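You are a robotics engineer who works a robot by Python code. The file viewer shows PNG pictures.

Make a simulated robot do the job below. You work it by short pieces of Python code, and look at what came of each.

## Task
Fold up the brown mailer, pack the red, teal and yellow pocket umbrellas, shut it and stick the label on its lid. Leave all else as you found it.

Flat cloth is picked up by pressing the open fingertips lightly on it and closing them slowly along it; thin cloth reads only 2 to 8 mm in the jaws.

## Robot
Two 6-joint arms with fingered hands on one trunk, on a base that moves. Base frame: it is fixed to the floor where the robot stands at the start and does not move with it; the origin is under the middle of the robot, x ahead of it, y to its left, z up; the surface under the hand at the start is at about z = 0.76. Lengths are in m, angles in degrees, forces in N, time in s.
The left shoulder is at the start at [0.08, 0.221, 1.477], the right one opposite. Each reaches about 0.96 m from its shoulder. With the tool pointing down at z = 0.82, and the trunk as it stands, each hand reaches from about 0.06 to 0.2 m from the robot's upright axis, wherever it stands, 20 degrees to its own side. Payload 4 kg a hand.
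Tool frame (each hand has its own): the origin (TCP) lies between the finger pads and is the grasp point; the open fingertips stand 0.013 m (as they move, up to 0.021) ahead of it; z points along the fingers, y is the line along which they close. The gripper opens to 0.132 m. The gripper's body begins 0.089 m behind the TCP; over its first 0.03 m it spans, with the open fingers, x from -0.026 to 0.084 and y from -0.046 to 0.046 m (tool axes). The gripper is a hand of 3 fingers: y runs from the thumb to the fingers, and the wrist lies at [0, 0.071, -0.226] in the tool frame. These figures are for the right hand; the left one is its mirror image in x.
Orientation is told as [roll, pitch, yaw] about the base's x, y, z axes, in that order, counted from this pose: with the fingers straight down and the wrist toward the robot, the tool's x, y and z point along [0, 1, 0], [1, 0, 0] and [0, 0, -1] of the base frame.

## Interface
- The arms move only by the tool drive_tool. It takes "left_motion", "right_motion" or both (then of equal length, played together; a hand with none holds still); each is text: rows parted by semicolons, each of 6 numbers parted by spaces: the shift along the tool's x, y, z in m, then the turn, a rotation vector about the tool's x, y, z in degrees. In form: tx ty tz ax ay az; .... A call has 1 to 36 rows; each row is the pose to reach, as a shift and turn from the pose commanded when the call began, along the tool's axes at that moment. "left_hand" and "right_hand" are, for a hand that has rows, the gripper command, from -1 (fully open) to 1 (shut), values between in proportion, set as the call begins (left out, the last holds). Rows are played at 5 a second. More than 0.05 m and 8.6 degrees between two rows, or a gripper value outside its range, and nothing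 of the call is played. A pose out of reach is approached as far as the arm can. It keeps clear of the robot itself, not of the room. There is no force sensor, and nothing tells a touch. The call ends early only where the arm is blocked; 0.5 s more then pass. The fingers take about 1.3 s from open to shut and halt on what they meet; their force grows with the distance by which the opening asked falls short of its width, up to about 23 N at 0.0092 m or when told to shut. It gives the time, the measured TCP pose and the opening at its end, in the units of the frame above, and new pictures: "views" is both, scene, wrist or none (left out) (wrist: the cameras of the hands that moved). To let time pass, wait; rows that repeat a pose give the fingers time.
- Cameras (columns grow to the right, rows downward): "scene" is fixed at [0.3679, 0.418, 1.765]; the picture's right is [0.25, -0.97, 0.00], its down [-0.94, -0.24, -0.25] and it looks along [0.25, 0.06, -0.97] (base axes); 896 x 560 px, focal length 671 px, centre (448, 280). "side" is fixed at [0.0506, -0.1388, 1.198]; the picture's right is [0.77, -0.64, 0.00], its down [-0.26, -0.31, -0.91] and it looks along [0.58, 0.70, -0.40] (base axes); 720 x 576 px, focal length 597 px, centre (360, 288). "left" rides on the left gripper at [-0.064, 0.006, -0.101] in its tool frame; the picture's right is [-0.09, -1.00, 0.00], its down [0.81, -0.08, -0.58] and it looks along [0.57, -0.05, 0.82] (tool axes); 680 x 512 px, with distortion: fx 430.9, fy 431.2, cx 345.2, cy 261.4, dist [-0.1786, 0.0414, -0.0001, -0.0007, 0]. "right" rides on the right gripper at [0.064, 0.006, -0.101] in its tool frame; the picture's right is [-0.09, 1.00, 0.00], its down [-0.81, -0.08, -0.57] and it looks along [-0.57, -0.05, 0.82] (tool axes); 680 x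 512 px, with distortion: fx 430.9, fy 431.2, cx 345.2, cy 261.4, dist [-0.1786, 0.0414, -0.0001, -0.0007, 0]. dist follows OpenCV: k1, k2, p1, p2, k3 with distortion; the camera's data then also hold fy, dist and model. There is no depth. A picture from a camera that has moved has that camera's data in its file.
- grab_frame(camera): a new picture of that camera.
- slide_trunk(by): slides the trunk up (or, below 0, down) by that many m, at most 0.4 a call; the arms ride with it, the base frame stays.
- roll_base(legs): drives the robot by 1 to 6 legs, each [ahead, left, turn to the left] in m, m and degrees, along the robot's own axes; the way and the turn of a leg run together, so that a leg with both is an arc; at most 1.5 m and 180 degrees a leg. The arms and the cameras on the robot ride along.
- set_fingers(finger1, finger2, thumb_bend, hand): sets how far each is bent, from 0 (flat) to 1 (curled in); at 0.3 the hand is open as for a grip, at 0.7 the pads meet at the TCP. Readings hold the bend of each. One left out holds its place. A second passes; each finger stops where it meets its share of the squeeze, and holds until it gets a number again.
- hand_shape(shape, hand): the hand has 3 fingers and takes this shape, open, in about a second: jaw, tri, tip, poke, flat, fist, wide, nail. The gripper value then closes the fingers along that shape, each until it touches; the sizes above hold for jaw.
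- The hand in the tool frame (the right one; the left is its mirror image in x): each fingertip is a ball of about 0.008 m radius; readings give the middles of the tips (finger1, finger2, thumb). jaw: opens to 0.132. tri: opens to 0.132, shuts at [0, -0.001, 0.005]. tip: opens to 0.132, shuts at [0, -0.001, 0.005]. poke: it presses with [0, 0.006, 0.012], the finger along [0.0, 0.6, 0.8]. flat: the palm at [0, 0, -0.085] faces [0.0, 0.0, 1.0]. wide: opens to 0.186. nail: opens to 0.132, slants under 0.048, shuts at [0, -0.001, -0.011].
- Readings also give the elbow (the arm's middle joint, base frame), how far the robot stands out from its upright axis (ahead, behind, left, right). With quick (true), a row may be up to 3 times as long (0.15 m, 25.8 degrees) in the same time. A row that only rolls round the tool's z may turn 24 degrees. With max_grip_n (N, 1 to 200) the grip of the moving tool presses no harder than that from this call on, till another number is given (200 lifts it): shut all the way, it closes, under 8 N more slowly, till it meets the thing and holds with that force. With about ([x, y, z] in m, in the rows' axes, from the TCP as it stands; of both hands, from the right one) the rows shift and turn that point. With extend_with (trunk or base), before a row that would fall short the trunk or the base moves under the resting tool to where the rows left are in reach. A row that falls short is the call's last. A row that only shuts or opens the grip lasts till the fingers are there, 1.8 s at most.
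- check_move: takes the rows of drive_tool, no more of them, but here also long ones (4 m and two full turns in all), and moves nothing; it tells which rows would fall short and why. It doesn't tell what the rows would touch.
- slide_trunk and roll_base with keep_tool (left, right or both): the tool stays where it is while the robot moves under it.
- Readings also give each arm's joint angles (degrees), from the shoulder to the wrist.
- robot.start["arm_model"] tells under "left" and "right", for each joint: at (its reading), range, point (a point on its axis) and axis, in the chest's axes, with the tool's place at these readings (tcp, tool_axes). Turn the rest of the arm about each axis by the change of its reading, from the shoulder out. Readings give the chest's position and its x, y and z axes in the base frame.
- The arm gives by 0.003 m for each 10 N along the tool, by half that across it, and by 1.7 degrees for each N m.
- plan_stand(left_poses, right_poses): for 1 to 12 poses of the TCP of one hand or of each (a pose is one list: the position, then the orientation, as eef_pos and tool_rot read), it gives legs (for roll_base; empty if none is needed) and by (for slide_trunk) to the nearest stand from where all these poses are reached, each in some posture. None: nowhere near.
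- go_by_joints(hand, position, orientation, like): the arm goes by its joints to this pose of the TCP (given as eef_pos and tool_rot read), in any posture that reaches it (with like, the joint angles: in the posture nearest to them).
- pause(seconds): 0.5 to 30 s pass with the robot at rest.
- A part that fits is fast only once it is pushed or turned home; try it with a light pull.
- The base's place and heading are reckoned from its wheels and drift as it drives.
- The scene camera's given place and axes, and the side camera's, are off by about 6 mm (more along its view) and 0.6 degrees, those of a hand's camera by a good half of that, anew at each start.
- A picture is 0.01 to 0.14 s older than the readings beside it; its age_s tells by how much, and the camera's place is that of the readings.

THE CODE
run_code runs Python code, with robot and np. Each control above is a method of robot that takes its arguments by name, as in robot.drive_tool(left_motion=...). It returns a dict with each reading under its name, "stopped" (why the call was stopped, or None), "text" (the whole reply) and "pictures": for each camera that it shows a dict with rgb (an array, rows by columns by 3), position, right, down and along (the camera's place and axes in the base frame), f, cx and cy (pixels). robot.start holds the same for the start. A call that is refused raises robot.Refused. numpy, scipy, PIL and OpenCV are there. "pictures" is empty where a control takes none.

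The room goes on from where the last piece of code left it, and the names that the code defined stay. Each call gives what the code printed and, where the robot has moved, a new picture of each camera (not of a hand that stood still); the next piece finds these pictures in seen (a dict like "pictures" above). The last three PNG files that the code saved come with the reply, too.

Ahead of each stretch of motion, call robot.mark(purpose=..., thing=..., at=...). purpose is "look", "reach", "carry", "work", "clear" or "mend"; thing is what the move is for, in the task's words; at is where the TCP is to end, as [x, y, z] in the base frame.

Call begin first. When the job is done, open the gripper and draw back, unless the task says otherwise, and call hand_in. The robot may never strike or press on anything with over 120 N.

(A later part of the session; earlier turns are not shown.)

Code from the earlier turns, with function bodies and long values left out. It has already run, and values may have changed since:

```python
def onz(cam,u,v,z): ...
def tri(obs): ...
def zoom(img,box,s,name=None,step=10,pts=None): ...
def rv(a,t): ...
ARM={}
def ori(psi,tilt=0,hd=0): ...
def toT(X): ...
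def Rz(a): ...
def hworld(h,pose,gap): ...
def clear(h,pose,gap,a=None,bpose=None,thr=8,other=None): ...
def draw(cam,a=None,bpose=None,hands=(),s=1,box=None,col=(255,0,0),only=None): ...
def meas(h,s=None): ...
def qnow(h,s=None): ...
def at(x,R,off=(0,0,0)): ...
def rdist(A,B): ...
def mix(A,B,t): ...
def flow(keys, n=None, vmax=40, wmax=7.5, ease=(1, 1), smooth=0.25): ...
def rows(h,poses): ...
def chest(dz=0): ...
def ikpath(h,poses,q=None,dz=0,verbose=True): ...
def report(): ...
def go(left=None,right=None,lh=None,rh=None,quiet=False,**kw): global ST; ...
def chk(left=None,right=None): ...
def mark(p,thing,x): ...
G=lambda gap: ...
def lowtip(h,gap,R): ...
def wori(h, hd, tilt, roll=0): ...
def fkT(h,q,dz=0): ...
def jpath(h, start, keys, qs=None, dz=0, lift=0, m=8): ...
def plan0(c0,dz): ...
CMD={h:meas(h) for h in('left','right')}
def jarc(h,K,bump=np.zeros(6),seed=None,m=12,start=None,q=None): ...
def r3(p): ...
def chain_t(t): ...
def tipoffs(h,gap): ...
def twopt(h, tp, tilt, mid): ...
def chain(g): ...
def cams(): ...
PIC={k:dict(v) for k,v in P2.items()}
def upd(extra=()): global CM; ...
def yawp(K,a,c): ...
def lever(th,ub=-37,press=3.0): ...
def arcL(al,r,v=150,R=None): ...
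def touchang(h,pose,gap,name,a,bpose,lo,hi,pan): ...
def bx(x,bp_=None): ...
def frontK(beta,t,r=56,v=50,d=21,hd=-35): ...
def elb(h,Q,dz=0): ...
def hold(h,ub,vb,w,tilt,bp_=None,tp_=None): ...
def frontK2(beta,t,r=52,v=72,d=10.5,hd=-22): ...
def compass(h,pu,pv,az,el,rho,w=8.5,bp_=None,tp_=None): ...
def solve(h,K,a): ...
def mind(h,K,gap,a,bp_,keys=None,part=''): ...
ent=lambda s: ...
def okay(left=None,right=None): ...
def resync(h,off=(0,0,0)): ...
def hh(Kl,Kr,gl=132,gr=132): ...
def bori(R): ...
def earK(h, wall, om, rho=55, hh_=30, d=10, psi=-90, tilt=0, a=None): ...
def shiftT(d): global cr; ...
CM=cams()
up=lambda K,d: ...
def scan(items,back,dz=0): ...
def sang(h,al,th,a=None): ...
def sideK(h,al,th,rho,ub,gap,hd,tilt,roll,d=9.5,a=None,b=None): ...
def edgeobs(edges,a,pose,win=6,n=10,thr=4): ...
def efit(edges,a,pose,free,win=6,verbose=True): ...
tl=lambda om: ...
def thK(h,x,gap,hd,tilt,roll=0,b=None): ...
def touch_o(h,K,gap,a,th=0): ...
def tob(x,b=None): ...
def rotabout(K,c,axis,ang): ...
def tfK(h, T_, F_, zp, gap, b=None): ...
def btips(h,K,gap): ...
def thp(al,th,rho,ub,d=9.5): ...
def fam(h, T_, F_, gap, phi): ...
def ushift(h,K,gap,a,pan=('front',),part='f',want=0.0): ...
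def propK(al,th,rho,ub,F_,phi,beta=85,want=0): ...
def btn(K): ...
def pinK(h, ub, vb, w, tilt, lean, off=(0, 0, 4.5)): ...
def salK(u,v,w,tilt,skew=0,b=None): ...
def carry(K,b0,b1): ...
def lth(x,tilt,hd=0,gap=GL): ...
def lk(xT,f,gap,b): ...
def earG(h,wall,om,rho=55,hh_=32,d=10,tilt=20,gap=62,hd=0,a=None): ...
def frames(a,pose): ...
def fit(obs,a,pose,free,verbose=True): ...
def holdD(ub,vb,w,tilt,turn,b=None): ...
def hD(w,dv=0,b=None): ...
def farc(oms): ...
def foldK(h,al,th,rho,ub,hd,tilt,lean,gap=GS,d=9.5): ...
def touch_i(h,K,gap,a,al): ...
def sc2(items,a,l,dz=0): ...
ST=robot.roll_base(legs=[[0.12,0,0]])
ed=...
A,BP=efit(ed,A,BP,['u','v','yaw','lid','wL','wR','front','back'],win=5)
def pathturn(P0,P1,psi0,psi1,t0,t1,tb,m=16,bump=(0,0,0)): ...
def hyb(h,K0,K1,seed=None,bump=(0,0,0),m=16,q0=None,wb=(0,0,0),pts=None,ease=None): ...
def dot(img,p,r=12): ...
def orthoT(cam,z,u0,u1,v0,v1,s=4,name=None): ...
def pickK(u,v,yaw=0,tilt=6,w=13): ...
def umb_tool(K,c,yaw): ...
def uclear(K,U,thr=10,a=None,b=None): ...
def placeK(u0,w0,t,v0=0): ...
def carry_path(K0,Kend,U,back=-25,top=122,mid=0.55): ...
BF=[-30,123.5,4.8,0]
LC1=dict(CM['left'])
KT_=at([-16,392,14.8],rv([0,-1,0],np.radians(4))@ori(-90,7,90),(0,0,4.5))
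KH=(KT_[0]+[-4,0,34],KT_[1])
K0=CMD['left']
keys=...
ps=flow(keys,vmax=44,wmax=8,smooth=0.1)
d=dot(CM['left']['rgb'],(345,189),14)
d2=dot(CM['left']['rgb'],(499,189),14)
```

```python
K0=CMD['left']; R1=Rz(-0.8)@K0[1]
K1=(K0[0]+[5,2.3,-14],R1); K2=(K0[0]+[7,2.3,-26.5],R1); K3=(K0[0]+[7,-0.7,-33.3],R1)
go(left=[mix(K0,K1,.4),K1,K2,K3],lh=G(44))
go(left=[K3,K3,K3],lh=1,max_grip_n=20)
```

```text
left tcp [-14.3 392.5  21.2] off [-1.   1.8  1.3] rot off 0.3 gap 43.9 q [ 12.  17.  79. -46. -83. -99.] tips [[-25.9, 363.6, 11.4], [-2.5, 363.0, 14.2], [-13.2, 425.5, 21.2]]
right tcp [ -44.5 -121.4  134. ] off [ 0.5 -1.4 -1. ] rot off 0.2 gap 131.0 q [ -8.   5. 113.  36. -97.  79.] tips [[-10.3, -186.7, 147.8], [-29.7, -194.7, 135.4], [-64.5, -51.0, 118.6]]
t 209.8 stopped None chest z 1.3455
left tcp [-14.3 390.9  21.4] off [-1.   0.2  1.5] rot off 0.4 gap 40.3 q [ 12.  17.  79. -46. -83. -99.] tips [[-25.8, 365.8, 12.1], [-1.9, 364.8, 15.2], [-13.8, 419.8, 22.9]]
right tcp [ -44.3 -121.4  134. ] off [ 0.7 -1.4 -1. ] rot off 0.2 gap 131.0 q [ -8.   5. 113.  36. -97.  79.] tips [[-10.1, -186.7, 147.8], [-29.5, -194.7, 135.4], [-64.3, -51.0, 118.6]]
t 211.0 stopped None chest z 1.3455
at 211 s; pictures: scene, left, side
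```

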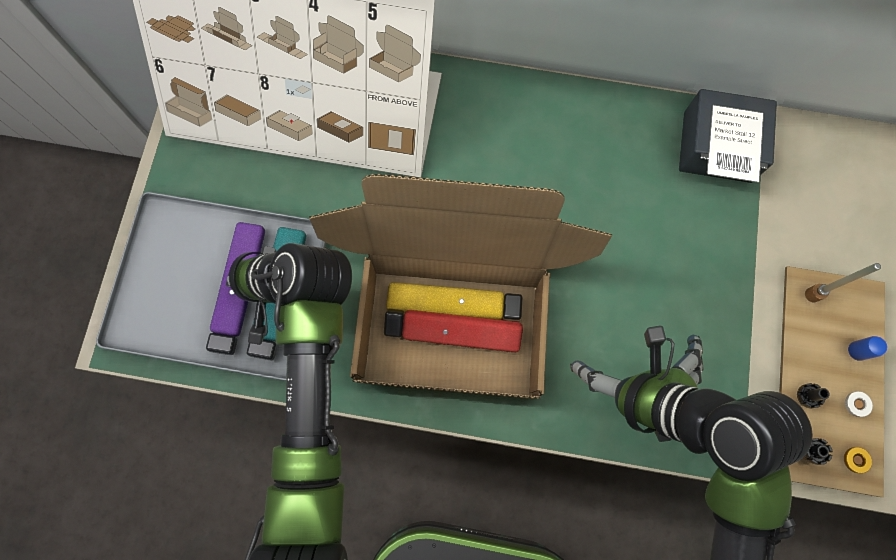

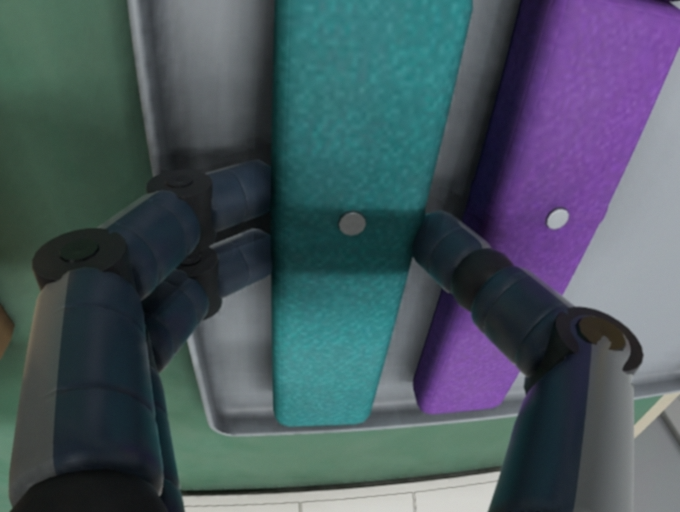

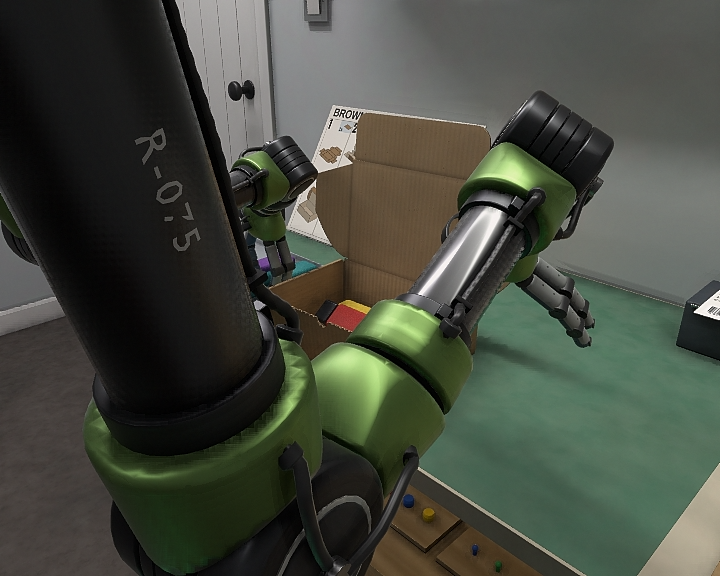

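```python
Km=meas('left'); UT=umb_tool(Km,np.array([-13,392.5,13.5]),-0.8)
Rflat=Rz(BF[2]-90+0.8)@CMD['left'][1]
def placeT(u0,wb,v0=0,t=0): # umbrella centre at box u0, its underside at wb
    R=rv(Rz(BF[2])@[0,-1,0],np.radians(t))@Rflat if t else Rflat
    return at(bx([u0,v0,wb+11.5]),R,UT.mean(0))
KA=placeT(14,102,0,4); K0=CMD['left']
keys=[K0,(K0[0]+[-4,0,34],K0[1])]
for s,P in ((0.15,(-42,385,92)),(0.35,(-66,362,118)),(0.6,(-70,310,127)),(0.85,(-52,230,127)),(1,(-30,165,125))): keys.append((np.array(P,float),mix(K0,KA,s)[1]))
keys.append(KA)
ps=[(K0[0]+[0,0,6],K0[1])]+flow(keys,vmax=36,wmax=8,smooth=0.25)
for K in ps: print(K[0].round(0),clear('left',K,42,A,BF,thr=15),uclear(K,UT,22))
KB=placeT(25,23)
print(clear('left',KB,48,A,BF,thr=12))
Q=ikpath('left',ps+flow([KA,KB])); print(np.abs(elb('left',Q)[0][:,1]+16).min(),Q[:,5].min()); print(okay(left=ps+flow([KA,KB])))
```

```text
[-13. 391.  26.] tray/f1:-9 tray/f2:-9 tray/f1tip:-8 tray/f2tip:-8 tray/thtip:-8 tray/th:-4 table/f1tip:10 table/f2tip:12 table/f1:14 {}
[-15. 391.  34.] tray/f1tip:-8 tray/f2tip:-7 tray/f1:-5 tray/f2:-3 tray/thtip:0 tray/th:4 {}
[-22. 390.  59.]  {}
[-37. 386.  84.]  {}
[-49. 378. 100.]  {}
[-60. 368. 112.]  {}
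[-66. 353. 119.]  {'wL': 17}
[-68. 334. 123.]  {}
[-69. 315. 126.]  {}
[-65. 289. 127.]  {}
[-59. 260. 127.]  {}
[-51. 230. 127.]  {}
[-41. 197. 126.]  {}
[-30. 164. 125.]  {}
[-22. 140. 123.]  {}
[-18. 126. 121.]  {}
back/th:9 lid/th:7
left 20 rows; end q [  -8.    6.   98.   -9.  -57. -162.] margins [ 94.  65.  28. 119.  29.   4.] min|q6| 57 step 9 err 0.0000 elbow [-442.  189.  215.]
205.27617742876058 -167.74326023493757
True
at 211 s; pictures: scene, side
```

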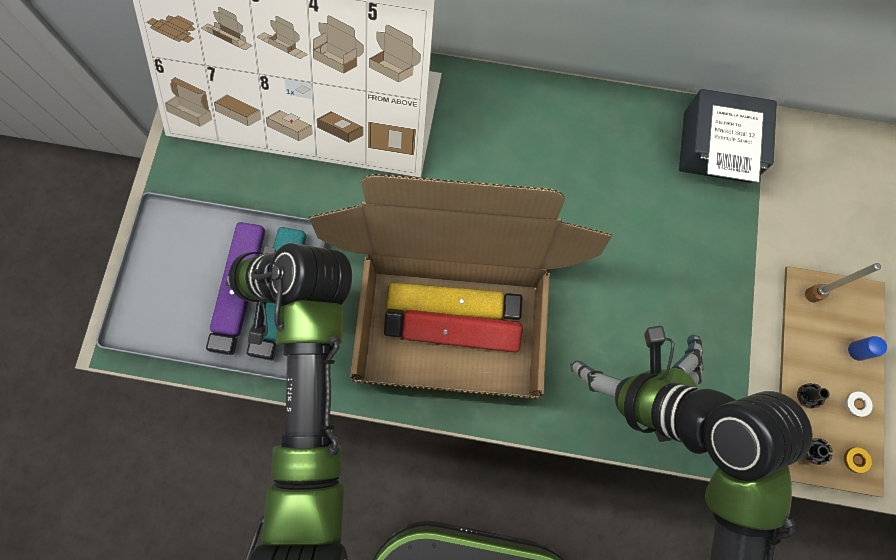

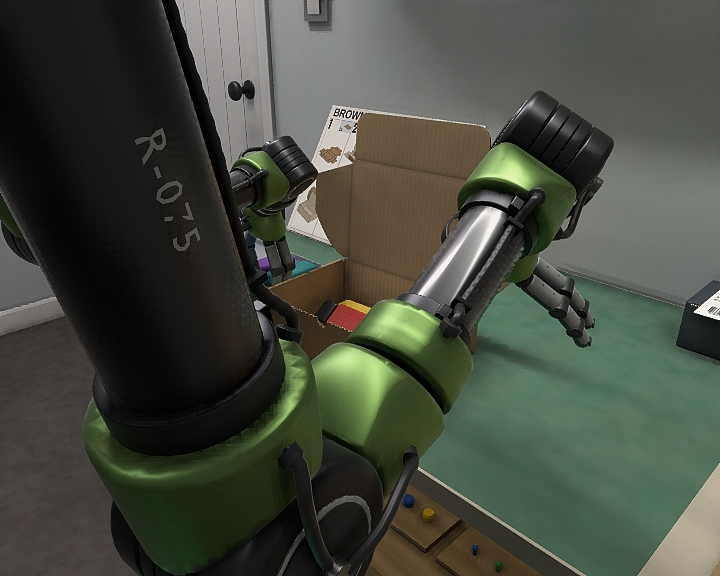

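```python
keys2=keys[:-1]+[KA,placeT(20,48,0,1)]
ps=[(K0[0]+[0,0,6],K0[1])]+flow(keys2,vmax=36,wmax=8,smooth=0.25)+[placeT(21,41),placeT(22,35),placeT(23,30)]
print([uclear(K,UT,12) for K in ps]); print(okay(left=ps))
mark('carry','teal umbrella',KB[0])
go(left=ps)
```

```text
[{}, {}, {}, {}, {}, {}, {}, {}, {}, {}, {}, {}, {}, {}, {}, {}, {}, {}, {}, {}]
True
left tcp [ -9.7 125.6  61.3] off [-0.9 -1.  11.9] rot off 0.5 gap 41.2 q [  -9.    6.  100.   -9.  -59. -162.] tips [[-36.7, 134.8, 51.9], [-34.7, 110.4, 53.4], [19.1, 127.9, 63.0]]
right tcp [ -46.3 -122.4  134. ] off [-1.3 -2.4 -1. ] rot off 0.2 gap 131.0 q [ -8.   5. 113.  36. -97.  78.] tips [[-12.1, -187.7, 147.8], [-31.6, -195.7, 135.4], [-66.1, -52.0, 118.6]]
t 215.4 stopped None chest z 1.3473
at 215 s; pictures: scene, left, side
```

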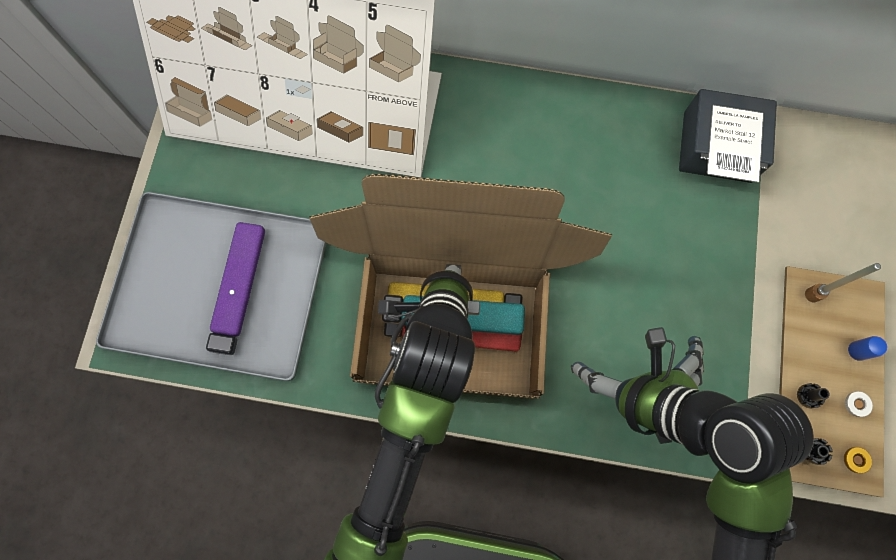

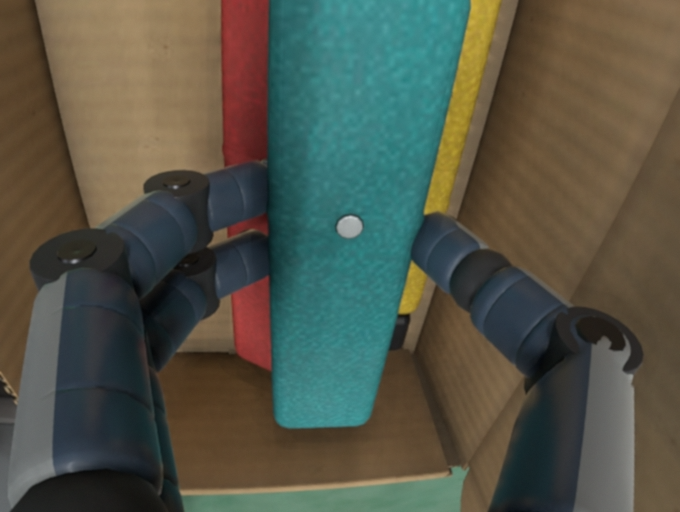

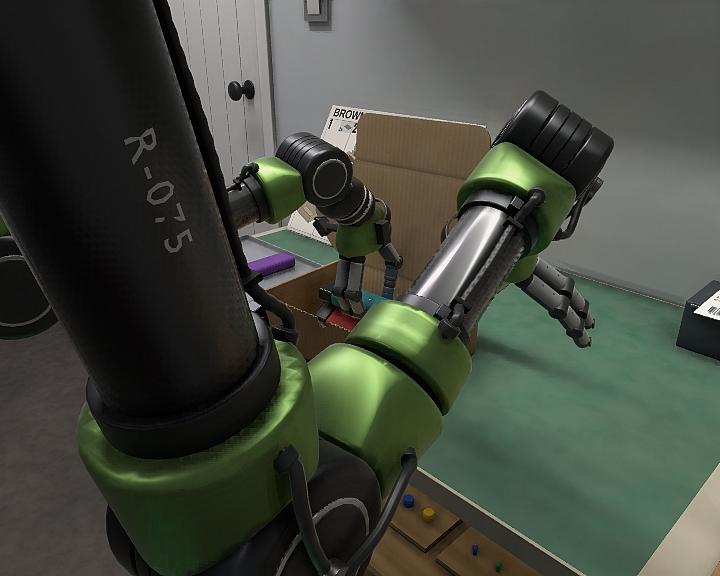

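```python
mark('mend','red umbrella',placeT(23,30,9)[0])
go(left=[placeT(23,31.5,2),placeT(23,31.5,6),placeT(23,31.5,10),placeT(23,31.5,12)])
```

```text
left tcp [ -9.3 132.5  60.3] off [ 0.5 -6.   9.4] rot off 0.5 gap 41.4 q [  -8.    5.  101.   -8.  -59. -164.] tips [[-36.3, 141.6, 50.9], [-34.3, 117.3, 52.5], [19.5, 134.9, 62.0]]
right tcp [ -44.  -122.8  133.6] off [ 1.  -2.8 -1.4] rot off 0.3 gap 131.0 q [ -8.   5. 113.  36. -97.  78.] tips [[-9.9, -188.1, 147.3], [-29.3, -196.1, 134.9], [-63.8, -52.3, 118.4]]
t 216.6 stopped None chest z 1.3469
at 217 s; pictures: scene, left, side
```

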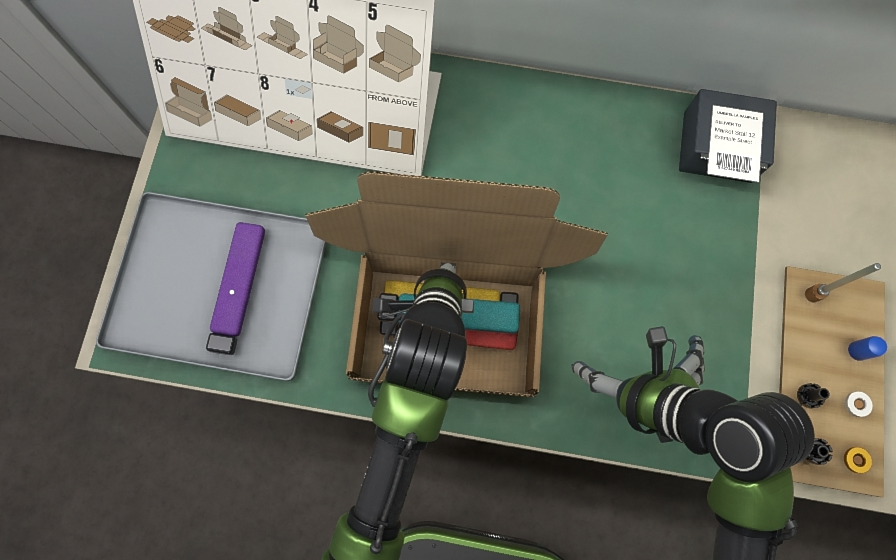

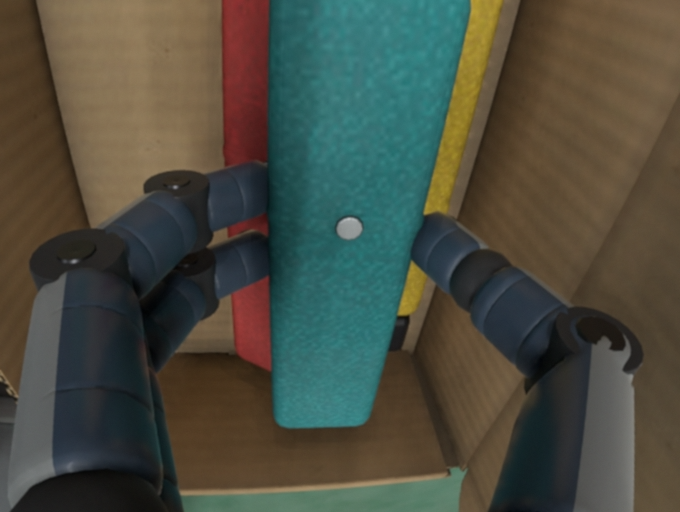

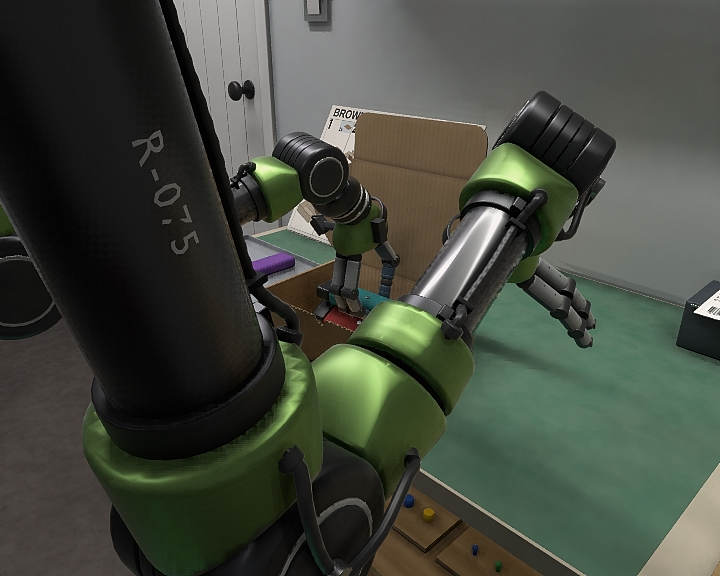

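```python
upd()
BP0=list(BP); A,BP=efit(ed,A,[BP[0],BP[1]+7,BP[2],0],['u','v','yaw','lid','wL'],win=5)
BF0=list(BF); BF=[BF[0]+BP[0]-BP0[0],BF[1]+BP[1]-BP0[1],BF[2]+BP[2]-BP0[2],0]; print(BF)
Rflat=Rz(BF[2]-90+0.8)@K0[1]
def redgap(K,gap):
    n,c,r=hworld('left',K,gap); cb=np.array([tob(x) for x in c]); d=np.hypot(cb[:,0]-12,cb[:,2]-35.5)-5.5-r
    cu=np.array([tob(x) for x in UT@K[1].T+K[0]]); return round(d.min(),1),n[d.argmin()],round((np.hypot(cu[:,0]-12,cu[:,2]-35.5)-5.5-11.5).min(),1),round((cu[:,2]-11.5-23).min(),1)
for t in (14,18,22):
  for u0,wb in((46,36),(48,38),(50,39)):
    K=placeT(u0,wb,0,t); print(t,u0,wb,redgap(K,42),redgap(K,48),clear('left',K,48,A,BF,thr=6))
print(tob(CMD['left'][0]),tob(meas('left')[0]),tob(placeT(23,41)[0]))
```

```text
{'u': -31.1, 'v': 129.8, 'yaw': 4.4, 'lid': 0.1, 'wL': 10.3} n 137 rms 0.99
[-27.9688412752963, 129.60488381866958, 4.441604540124263, 0]
14 46 36 (np.float64(-7.8), 'f1tip', np.float64(8.9), np.float64(10.1)) (np.float64(-10.6), 'f1tip', np.float64(8.9), np.float64(10.1)) back/th:4 lid/th:3
14 48 38 (np.float64(-5.2), 'f1', np.float64(11.5), np.float64(12.1)) (np.float64(-7.8), 'f1tip', np.float64(11.5), np.float64(12.1)) back/th:2 back/thtip:5 lid/th:1
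14 50 39 (np.float64(-3.5), 'f1', np.float64(13.8), np.float64(13.1)) (np.float64(-5.7), 'f1tip', np.float64(13.8), np.float64(13.1)) back/th:1 back/thtip:3 lid/th:0
18 46 36 (np.float64(-9.7), 'f1', np.float64(8.8), np.float64(9.5)) (np.float64(-11.0), 'f1tip', np.float64(8.8), np.float64(9.5)) 
18 48 38 (np.float64(-7.1), 'f1', np.float64(11.4), np.float64(11.5)) (np.float64(-9.0), 'f1', np.float64(11.4), np.float64(11.5)) back/th:5 back/thtip:6 lid/th:4
18 50 39 (np.float64(-5.2), 'f1', np.float64(13.6), np.float64(12.5)) (np.float64(-7.5), 'f1', np.float64(13.6), np.float64(12.5)) back/th:3 back/thtip:4 lid/th:3
22 46 36 (np.float64(-11.4), 'f1', np.float64(8.7), np.float64(8.8)) (np.float64(-13.4), 'f1', np.float64(8.7), np.float64(8.8)) 
22 48 38 (np.float64(-8.6), 'f1', np.float64(11.3), np.float64(10.8)) (np.float64(-11.2), 'f1', np.float64(11.3), np.float64(10.8)) 
22 50 39 (np.float64(-6.9), 'f1', np.float64(13.6), np.float64(11.8)) (np.float64(-9.2), 'f1', np.float64(13.6), np.float64(11.8)) back/th:5 back/thtip:5 lid/th:5
[18.82290038  7.4622439  50.93915383] [18.88142225  1.41328324 60.33036128] [21.4040882   1.25786818 60.43915383]
at 217 s; pictures: none, as the robot has not moved
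```

```python
mark('carry','teal umbrella',placeT(29,40)[0])
go(left=[placeT(22,37.5,3),placeT(23,42.5,0),placeT(28,42,0),placeT(29,39.8,0)])
K1=CMD['left']; Ko=placeT(16,100,0,6)
ps=[K1,K1,(K1[0]+[-1,0,3],K1[1])]+flow([(K1[0]+[-1,0,3],K1[1]),(K1[0]+[-5,0,30],K1[1]),Ko],vmax=30,ease=(0,1))
print([clear('left',K,50,A,BF,thr=4) for K in ps]); ikpath('left',ps)
mark('clear','teal umbrella',Ko[0])
go(left=ps,lh=G(48))
```

```text
left tcp [ -2.1 134.1  61. ] off [-1.4  1.1  1.8] rot off 0.4 gap 40.9 q [  -8.    6.  100.   -8.  -60. -164.] tips [[-29.2, 143.5, 52.0], [-27.4, 119.1, 53.4], [25.6, 136.1, 61.6]]
right tcp [ -44.5 -122.   134.1] off [ 0.5 -2.  -0.9] rot off 0.2 gap 131.0 q [ -8.   5. 113.  36. -97.  79.] tips [[-10.3, -187.3, 147.9], [-29.8, -195.3, 135.5], [-64.3, -51.6, 118.7]]
t 217.8 stopped None chest z 1.3468
['', '', '', '', '', '']
left 6 rows; end q [  -8.    4.  111.   -9.  -62. -164.] margins [ 99.  70.  36. 155.  52.   7.] min|q6| 59 step 5 err 0.0001 elbow [-457.  191.  214.]
left tcp [-13.7 132.  118.1] off [ 0.8  0.1 -1.1] rot off 0.4 gap 47.7 q [  -9.    3.  112.  -10.  -62. -164.] tips [[-44.0, 140.7, 104.9], [-41.9, 117.1, 107.0], [19.3, 134.4, 121.2]]
right tcp [ -44.3 -122.4  133.3] off [ 0.7 -2.4 -1.7] rot off 0.2 gap 131.0 q [ -8.   5. 113.  36. -97.  79.] tips [[-10.1, -187.7, 147.1], [-29.6, -195.6, 134.7], [-64.1, -51.9, 117.9]]
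t 220.1 stopped None chest z 1.3477
at 220 s; pictures: scene, left, side
```

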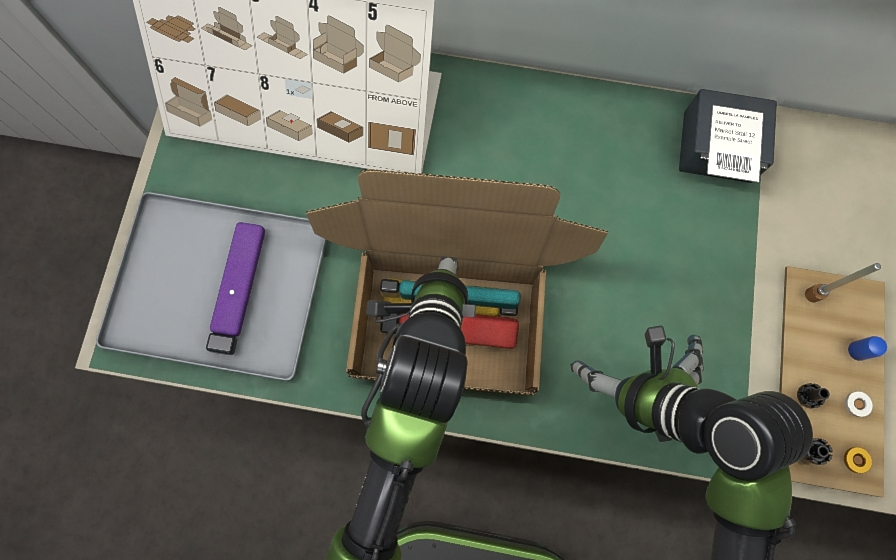

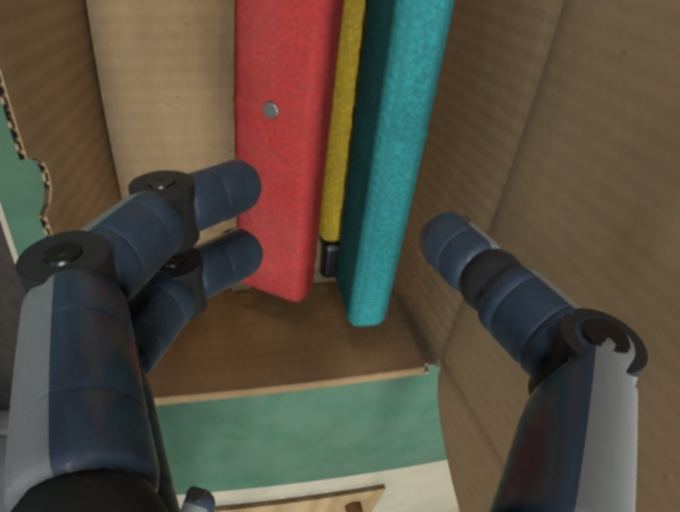

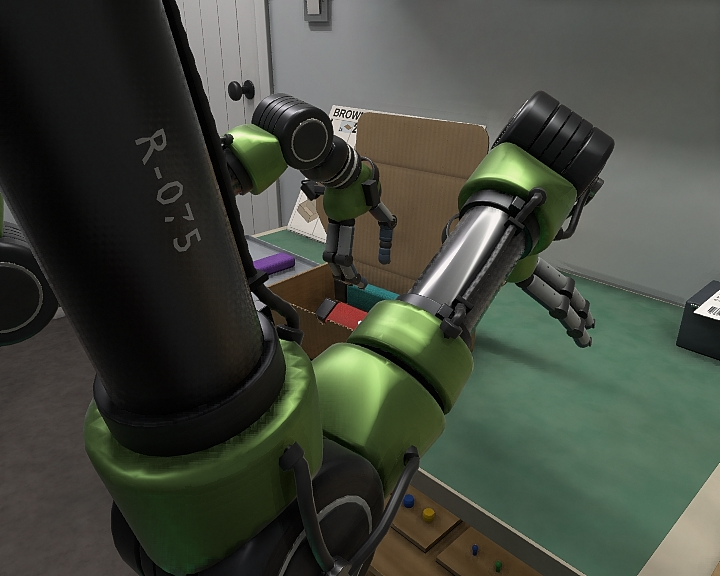

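```python
upd()
zoom(PIC['scene']['rgb'],(340,245,560,400),5,'a.png'); zoom(PIC['left']['rgb'],(220,180,460,400),4,'b.png'); zoom(PIC['side']['rgb'],(290,250,420,350),8,'c.png')
for z in (55,60,65,70):
    print(z,'hand',tob(onz(CM['left'],352,325,z)).round(0),tob(onz(CM['left'],381,323,z)).round(0),'scene',tob(onz(CM['scene'],519,304,z),BP).round(0),tob(onz(CM['scene'],521,291,z),BP).round(0),tob(onz(CM['scene'],380,285,z),BP).round(0))
```

```text
55 hand [  43. -105.   55.] [  60. -106.   55.] scene [  43. -100.   55.] [  62. -101.   55.] [ 51. 104.  55.]
60 hand [ 41. -99.  60.] [  58. -100.   60.] scene [ 41. -99.  60.] [  61. -101.   60.] [ 50. 103.  60.]
65 hand [ 39. -94.  65.] [ 55. -95.  65.] scene [ 40. -99.  65.] [  60. -100.   65.] [ 49. 103.  65.]
70 hand [ 37. -88.  70.] [ 53. -89.  70.] scene [ 39. -98.  70.] [  58. -100.   70.] [ 48. 102.  70.]
at 220 s; pictures: a.png, b.png, c.png
```

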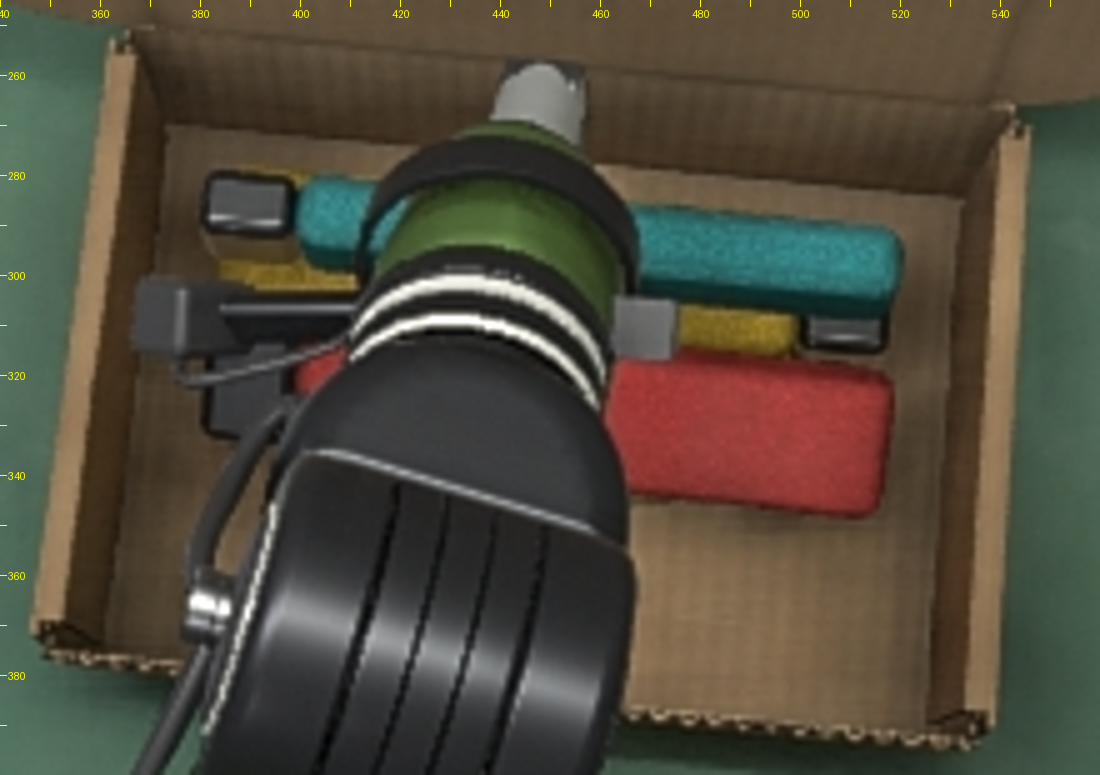

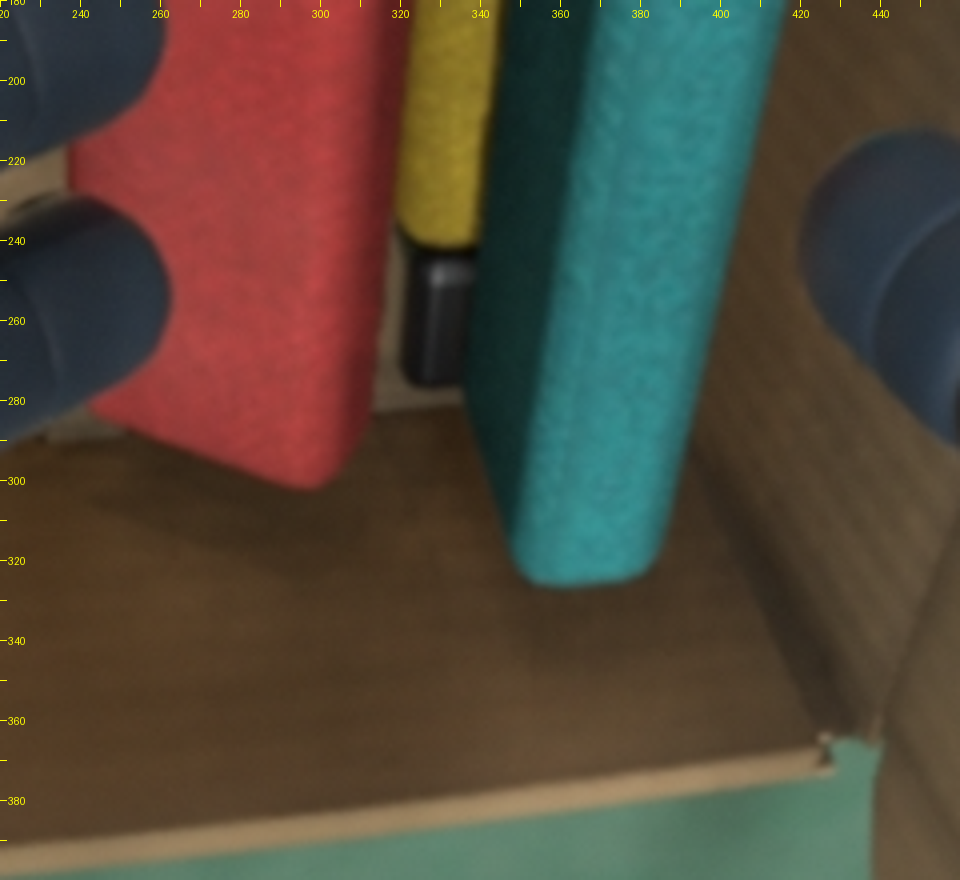

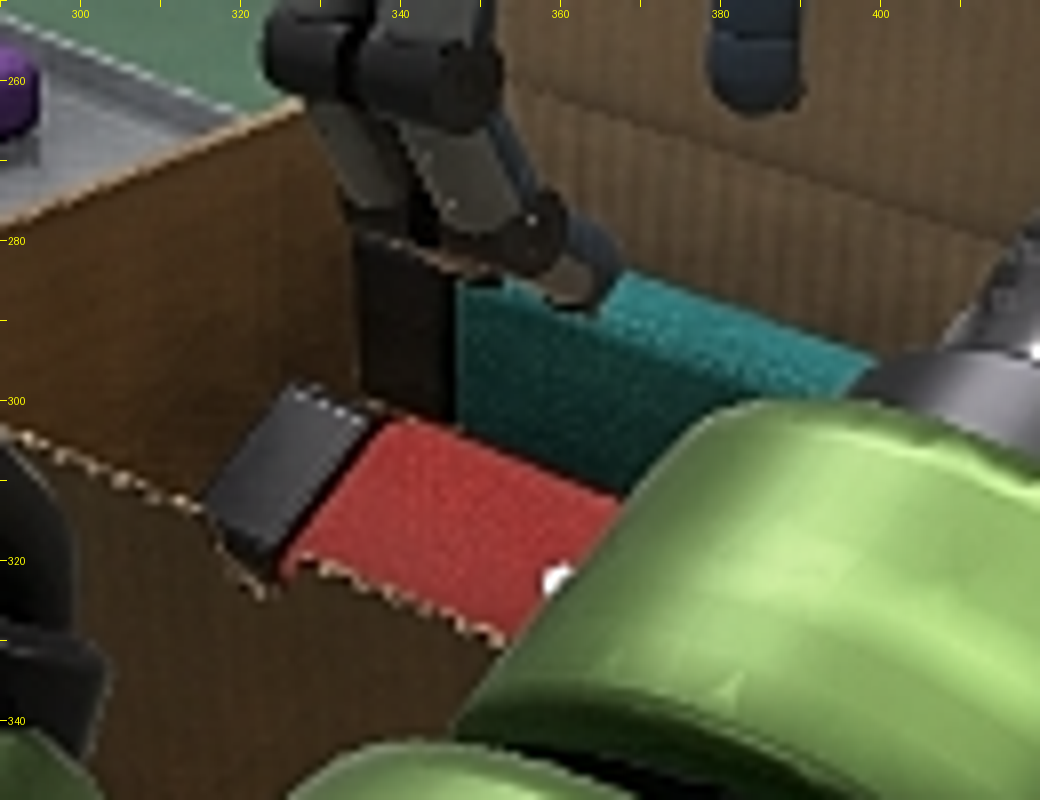

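```python
A,BP2=efit(ed,A,BP,['u','v','yaw','lid','wL'],win=5); BF=[BF[0]+BP2[0]-BP[0],BF[1]+BP2[1]-BP[1],BP2[2],0]; BP=BP2
BFR=[BP[0]+2.5,BP[1]-1,BP[2],0]
def tuckK(phi,lid,lead=0,d=50,v=-100,sl=25,out=0,b=None):
    a=dict(A,tuck=phi,lid=lid); R,t=frames(a,b or BFR)['tuck']; c=R@[328+d,v,0]+t
    y=-R[:,2]; z=np.cos(np.radians(sl))*R[:,1]-np.sin(np.radians(sl))*R[:,0]
    Rh=np.stack([np.cross(y,z),y,z],1); Rh=rv(R[:,1],-np.radians(lead))@Rh
    return at(c-Rh[:,2]*out,Rh,(0,0,4.5))
def wingR(h,lean,hd,b):
    s=1 if h=='left' else -1; l,g=np.radians(lean),np.radians(hd)
    e=np.array([np.sin(g),-s*np.cos(g),0]); z=e*np.sin(l)+[0,0,-np.cos(l)]; y=e*np.cos(l)+[0,0,np.sin(l)]
    return Rz(b[2])@np.stack([np.cross(y,z),y,z],1)
def wingK(h,phi,lid,a_=118,b_=None,off=9,lean=65,hd=15,b=None):
    s=1 if h=='left' else -1; k='wL' if s>0 else 'wR'; b=b or (BF if s>0 else BFR)
    if b_ is None: b_=60-8*np.radians(phi)
    R,t=frames(dict(A,lid=lid,**{k:phi}),b)[k]
    return at(R@[163.5+a_,s*(119.5+b_),-off]+t,wingR(h,lean,hd,b),(-12*s,8,5))
print(tuckK(0,0)[1].round(2),tuckK(0,0,15)[1].round(2),tuckK(15,0)[1].round(2))
for l in (140,):
    it=[('tuck%d'%p,'right',tuckK(p,0),[0,20,70,60,-80,0],[0,20,70,-60,-80,0],[0,20,70,-90,-80,-90]) for p in(0,30,60,100)]
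    it+=[('wR %d %d'%(p,t),'right',wingK('right',p,t),[0,20,70,60,-80,-90]) for p,t in((0,0),(95,0),(95,55))]
    it+=[('wL %d %d'%(p,t),'left',wingK('left',p,t),[0,20,70,60,-80,-90]) for p,t in((10,0),(95,0),(95,55))]
    sc2([(n,h,K,*sd) for n,h,K,*sd in it],0,l)
print(qnow('left'),qnow('right'))
```

```text
{'u': -27.5, 'v': 130.5, 'yaw': 4.2, 'lid': 0.3, 'wL': 10.6} n 137 rms 1.00
[[ 0.05  0.99 -0.1 ]
 [ 0.43  0.07  0.9 ]
 [ 0.9  -0.09 -0.42]] [[-0.19  0.98  0.01]
 [ 0.41  0.07  0.91]
 [ 0.89  0.17 -0.42]] [[-0.19  0.98  0.01]
 [ 0.41  0.07  0.91]
 [ 0.89  0.17 -0.42]]
  tuck0        [   4.   70.    9.   53. -135.  -14.] elbow lat 258 err 21 elbow [-162. -134.  491.]
  tuck30       [   5.   46.   60.   57. -134.  -18.] elbow lat 257 err 0 elbow [-233. -133.  351.]
  tuck60       [   7.   31.   83.   50. -121.  -39.] elbow lat 255 err 0 elbow [-302. -131.  283.]
  tuck100      [  9.  17.  90.  50. -89. -74.] elbow lat 248 err 0 elbow [-383. -124.  238.]
  wR 0 0       [  10.   40.   60.   25. -100.  -86.] elbow lat 278 err 0 elbow [-260. -154.  324.]
  wR 95 0      [   6.   28.   81.   26. -107.  -78.] elbow lat 252 err 0 elbow [-315. -128.  274.]
  wR 95 55     [   9.   13.   90.   25. -102.  -83.] elbow lat 245 err 0 elbow [-404. -121.  229.]
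  wL 10 0      [  17.   29.   79.   26. -105.  -79.] elbow lat 276 err 0 elbow [-309.  400.  278.]
  wL 95 0      [  12.   21.   93.   26. -108.  -72.] elbow lat 249 err 0 elbow [-350.  373.  251.]
  wL 95 55     [  13.    6.  100.   25. -101.  -77.] elbow lat 233 err 0 elbow [-443.  357.  217.]
[  -8.9    3.1  111.8   -9.8  -62.4 -164. ] [ -8.3   4.9 113.1  35.5 -97.3  78.6]
at 220 s; pictures: none, as the robot has not moved
```

```python
def tuckK(phi,lid,lead=0,d=50,v=-100,sl=25,mis=0,fam_=1,out=0,b=None):
    a=dict(A,tuck=phi,lid=lid); R,t=frames(a,b or BFR)['tuck']; c=R@[328+d,v,0]+t
    y=-R[:,2]*fam_; z=np.cos(np.radians(sl))*R[:,1]-np.sin(np.radians(sl))*R[:,0]
    Rh=np.stack([np.cross(y,z),y,z],1); Rh=rv(R[:,0],-np.radians(mis))@Rh; Rh=rv(R[:,1],-np.radians(lead))@Rh
    return at(c-Rh[:,2]*out,Rh,(0,0,4.5))
print(tuckK(0,0,mis=20)[1].round(2))
lim=ARM['right']['lim']
def evalp(h,ps,seed,l=140,a=0,dz=0):
    ps=[(K[0]-[a,l,0],K[1]) for K in ps]; Q=ikpath(h,ps,q=np.array(seed,float),dz=dz,verbose=False); lim=ARM[h]['lim']
    err=max(np.linalg.norm(fkT(h,q,dz)[0]-K[0]) for q,K in zip(Q,ps)); E=elb(h,Q,dz)[0]; ax=toT(ST['chest position'])
    return Q,np.minimum(Q-lim[:,0],lim[:,1]-Q).min(0).round(0),round(err),round(np.abs(E[:,1]-ax[1]).min()),round(np.abs(Q[:,4]).min())
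for fam_,seed in((1,[5,46,60,57,-100,-18]),(-1,[5,30,70,57,-80,150])):
  for sl in (0,15,30):
    for m0,m1 in((0,0),(25,0),(25,20)):
        ps=[tuckK(p,5*np.sin(np.pi*p/100),sl=sl,mis=m0+(m1-m0)*p/100,fam_=fam_) for p in range(0,101,10)]
        Q,m,e,el,s6=evalp('right',ps,seed)
        cl=[clear('right',K,2,dict(A,tuck=p),BFR,thr=10) for K,p in zip(ps,range(0,101,10))]
        cl=sorted({x for c in cl for x in c.split() if not x.startswith('tuck')})
        print(fam_,sl,m0,m1,m,e,el,s6,Q[0].round(0),Q[-1].round(0),cl[:4])
```

```text
[[ 0.19  0.96  0.21]
 [ 0.41 -0.27  0.87]
 [ 0.89 -0.08 -0.45]]
1 0 0 0 [ 99.  39. -43.  81. -22.  32.] 40 270 67 [   7.   54.   28.   83. -137.   -6.] [   8.   84.  -41.   55.  -67. -140.] []
1 0 25 0 [98. 85. 51. 72. -9. 76.] 0 264 103 [   9.   39.   53.   92. -119.    8.] [   8.   33.   65.   51. -103.  -96.] []
1 0 25 20 [97. 85. 42. 72. -5. 65.] 0 268 99 [   9.   39.   53.   92. -119.    8.] [   9.   38.   44.   68.  -99. -107.] []
1 15 0 0 [ 98.  52.  -3. 102. -20.  90.] 33 257 95 [   5.   72.   -1.   55. -132.  -25.] [  9.  23.  81.  51. -95. -82.] []
1 15 25 0 [98. 83. 58. 79. -8. 90.] 0 257 95 [   8.   41.   60.   85. -121.   21.] [  9.  23.  81.  51. -95. -82.] []
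1 15 25 20 [97. 83. 58. 79. -6. 82.] 0 260 91 [   8.   41.   60.   85. -121.   21.] [ 10.  25.  66.  70. -91. -90.] []
1 30 0 0 [ 99.  22. -74.  71. -17.  14.] 18 254 47 [   3.   74.    4.   47. -132.  -16.] [   8.   91.  -70.   93.  -48. -158.] []
1 30 25 0 [ 99.  80.  52.  88. -10. 103.] 0 245 86 [   6.   44.   63.   76. -125.   32.] [  8.  14.  94.  48. -86. -69.] []
1 30 25 20 [ 98.  79.  53.  88. -10.  97.] 0 248 81 [   6.   44.   63.   76. -125.   32.] [  9.  14.  81.  69. -81. -75.] []
-1 0 0 0 [ 97.  73.   5.  36.  -7. -23.] 5 261 64 [  9.  32.  67.  82. -65. 195.] [   8.   51.    7.  120. -122.   67.] ['wR/cam:4', 'wR/cam:5', 'wR/cam:7', 'wR/cam:9']
-1 0 25 0 [ 99.  73.   5.  30.  -7. -44.] 5 240 39 [  5.  15.  93.  60. -42. 216.] [   8.   51.    7.  120. -122.   67.] ['wR/cam:1', 'wR/cam:2', 'wR/cam:3', 'wR/cam:7']
-1 0 25 20 [101.  73.  -4.  16. -16. -44.] 48 239 37 [  5.  15.  93.  60. -42. 216.] [   5.   51.   -2.  140. -131.   71.] ['wR/cam:-2', 'wR/cam:-5', 'wR/cam:-7', 'wR/cam:2']
-1 15 0 0 [ 97.  84.  48.  34.  15. -27.] 0 254 62 [  8.  33.  74.  67. -70. 199.] [   9.   28.   50.  130. -100.   76.] []
-1 15 25 0 [ 98.  77.  48.  33.  15. -52.] 0 239 42 [  4.  19.  98.  41. -54. 224.] [   9.   28.   50.  130. -100.   76.] []
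-1 15 25 20 [101.  73.   4.  15.  -6. -52.] 6 236 36 [  4.  19.  98.  41. -54. 224.] [   5.   44.    6.  145. -121.   65.] ['wR/cam:8']
-1 30 0 0 [ 98.  76.  49.  30.  30. -29.] 0 242 55 [  5.  36.  79.  52. -76. 201.] [  8.  16.  67. 134. -85.  70.] []
-1 30 25 0 [ 99.  72.  42.  30.  30. -54.] 0 233 39 [  1.  24. 100.  27. -67. 226.] [  8.  16.  67. 134. -85.  70.] []
-1 30 25 20 [103.  68.  40.  11.  21. -54.] 0 230 30 [  1.  24. 100.  27. -67. 226.] [  3.  20.  49. 153. -94.  66.] []
at 220 s; pictures: none, as the robot has not moved
```

```python
for l,dz in((0,0),(60,0),(100,0),(60,0.06),(100,0.06)):
  for sl,m0,ld in((15,25,12),(15,32,15),(25,30,15)):
    ps=[tuckK(p,5*np.sin(np.pi*p/100),lead=ld*(1-p/100),sl=sl,mis=m0*(1-p/130)) for p in range(0,101,10)]
    Q,m,e,el,s6=evalp('right',ps,[5,46,60,57,-100,-18],l=l,dz=dz); print(l,dz,sl,m0,ld,m,e,el,s6,Q[0].round(0),Q[-1].round(0))
  for h in('right','left'):
    ps=[wingK(h,p,0) for p in range(0,96,19)]+[wingK(h,95,t) for t in(20,40,55)]
    Q,m,e,el,s6=evalp(h,ps,[0,20,70,60,-80,-90],l=l,dz=dz); print('   wing',h,m,e,el,s6)
```

```text
0 0 15 25 12 [101.  87.  63.  84.   8.  97.] 0 206 82 [  -5.   37.   65.   80. -107.   12.] [ -6.  22.  79.  54. -82. -75.]
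0 0 15 32 15 [101.  88.  67.  85.  15.  96.] 0 206 81 [ -6.  32.  74.  79. -99.  13.] [ -6.  22.  78.  55. -81. -76.]
0 0 25 30 15 [100.  82.  57.  92.  11. 106.] 0 200 74 [  -7.   34.   76.   72. -104.   23.] [ -7.  16.  87.  51. -74. -66.]
   wing right [ 98.  79.  55. 139.  14.  98.] 0 199 95
   wing left [ 77.  79.  56. 137.   3.  78.] 0 277 103
60 0 15 25 12 [106.  87.  64.  83.   3.  93.] 0 231 87 [   0.   37.   66.   81. -112.   11.] [  1.  22.  79.  55. -87. -79.]
60 0 15 32 15 [106.  88.  67.  84.   9.  93.] 0 230 87 [   0.   31.   74.   80. -105.   13.] [  1.  22.  78.  57. -87. -79.]
60 0 25 30 15 [106.  82.  56.  90.   6. 102.] 0 226 80 [  -1.   34.   77.   74. -109.   22.] [ -0.  16.  87.  54. -80. -70.]
   wing right [104.  78.  54. 139.  11.  93.] 0 222 98
   wing left [ 82.  75.  51. 137.   4.  84.] 0 254 104
100 0 15 25 12 [101.  87.  63.  83.  -1.  91.] 0 245 91 [   4.   37.   65.   81. -116.   10.] [  5.  22.  79.  56. -91. -81.]
100 0 15 32 15 [101.  88.  67.  83.   5.  90.] 0 245 90 [   4.   32.   74.   81. -109.   12.] [  5.  22.  77.  58. -90. -82.]
100 0 25 30 15 [102.  82.  57.  89.   2.  99.] 0 239 84 [   3.   34.   76.   75. -113.   20.] [  5.  16.  87.  55. -84. -73.]
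   wing right [100.  78.  55. 138.   9.  90.] 0 235 99
   wing left [ 86.  73.  48. 137.   5.  88.] 0 242 103
60 0.06 15 25 12 [106.  87.  54.  87.   5.  85.] 0 231 81 [   0.   37.   56.   77. -110.    1.] [  1.  22.  69.  56. -81. -87.]
60 0.06 15 32 15 [106.  88.  64.  86.  11.  84.] 0 230 81 [   0.   31.   66.   78. -103.    3.] [  1.  22.  68.  58. -81. -88.]
60 0.06 25 30 15 [106.  81.  64.  93.   8.  94.] 0 226 74 [  -1.   32.   69.   71. -107.   13.] [ -0.  15.  78.  56. -74. -78.]
   wing right [104.  78.  53. 139.  19.  89.] 0 222 89
   wing left [ 82.  75.  57. 138.  13.  80.] 0 253 96
100 0.06 15 25 12 [101.  87.  53.  88.   1.  82.] 0 245 85 [   4.   37.   55.   76. -114.   -0.] [  5.  22.  68.  57. -85. -90.]
100 0.06 15 32 15 [101.  89.  63.  86.   7.  81.] 0 245 85 [   4.   31.   65.   78. -107.    2.] [  5.  23.  67.  58. -85. -91.]
100 0.06 25 30 15 [102.  82.  65.  92.   5.  91.] 0 239 78 [   3.   32.   69.   72. -110.   11.] [  5.  16.  77.  57. -78. -81.]
   wing right [100.  78.  51. 139.  18.  85.] 0 235 90
   wing left [ 86.  73.  56. 138.  14.  84.] 0 241 94
at 220 s; pictures: none, as the robot has not moved
```

```python
resync('left'); resync('right')
TK=dict(sl=15,mis=24,lead=14)
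Kpre=tuckK(0,0,out=45,**TK); Kg=tuckK(0,0,**TK)
dR=hyb('right',CMD['right'],Kpre,seed=[-5,37,65,80,-107,12],bump=(-35,-25,10))
KL1=wingK('left',A['wL'],0,off=22,hd=22); K0=CMD['left']
KL0=wingK('left',A['wL'],0,off=22,b_=100,hd=22)
P=[K0[0],bx([5,90,140]),bx([15,190,172]),bx([55,240,190]),KL0[0]]
dl=flow([(p,np.eye(3)) for p in P],n=60,ease=(0,0),smooth=0.6); Ps=np.array([K0[0]]+[k[0] for k in dl])
dL=hyb('left',K0,KL0,seed=[17,29,79,26,-105,-79],pts=lambda s:Ps[int(round(s*60))],m=20)+[KL1]
pR=flow(dR,vmax=40,wmax=8,smooth=0); pL=flow(dL,vmax=40,wmax=8,smooth=0.03); n=max(len(pR),len(pL)); print(len(pR),len(pL))
pR=flow(dR,n=n,smooth=0); pL=flow(dL,n=n,smooth=0.03)
for a_,b_ in zip(pL,pR): print(tob(a_[0]).round(0),clear('left',a_,20,A,BF,thr=18),'|',tob(b_[0]).round(0),clear('right',b_,60,A,BFR,thr=18),hh(a_,b_,30,100)[0])
for h,p in(('left',pL),('right',pR+[Kg])):
    Q=ikpath(h,p); print(np.abs(elb(h,Q)[0][:,1]+16).min())
print(okay(left=pL,right=pR))
```

```text
12 20
[ 10.   8. 120.]  | [ -38. -250.  138.]  159
[ 10.  21. 123.]  | [ -37. -248.  146.]  175
[  8.  38. 127.]  | [ -36. -246.  158.]  190
[  7.  55. 132.]  | [ -35. -244.  169.]  205
[  7.  73. 136.]  | [ -33. -241.  179.]  220
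[  6.  90. 141.]  | [ -30. -237.  190.]  235
[  7. 107. 146.]  | [ -27. -234.  200.]  250
[  9. 125. 151.]  | [ -22. -229.  210.]  265
[ 10. 143. 157.]  | [ -17. -224.  220.]  280
[ 13. 160. 163.]  | [ -10. -219.  229.]  295
[ 16. 178. 168.]  | [  -3. -213.  238.]  310
[ 23. 196. 174.]  | [   6. -206.  246.]  325
[ 34. 212. 180.]  | [  15. -199.  254.]  337
[ 47. 225. 185.]  | [  26. -191.  262.]  346
[ 64. 233. 188.]  | [  37. -183.  270.]  350
[ 81. 236. 190.]  | [  48. -174.  278.]  349
[ 97. 235. 190.]  | [  61. -165.  286.]  345
[110. 234. 190.]  | [  74. -155.  293.]  341
[118. 210. 190.] wL/f1:12 wL/f1tip:13 | [  83. -148.  298.]  314
[121. 193. 190.] wL/f1:10 wL/f1tip:13 | [  89. -144.  301.]  296
left 20 rows; end q [  30.   37.   66.   26. -103.  -87.] margins [ 73.  69.  33. 138.  12.   9.] min|q6| 63 step 9 err 0.0000 elbow [-294.  324.  309.]
209.1974255328859
right 21 rows; end q [  -5.   38.   64.   79. -107.    9.] margins [99. 70. 30. 83.  3. 95.] min|q6| 97 step 7 err 0.0001 elbow [-267. -221.  312.]
205.14974178546768
True
at 220 s; pictures: scene, side
```

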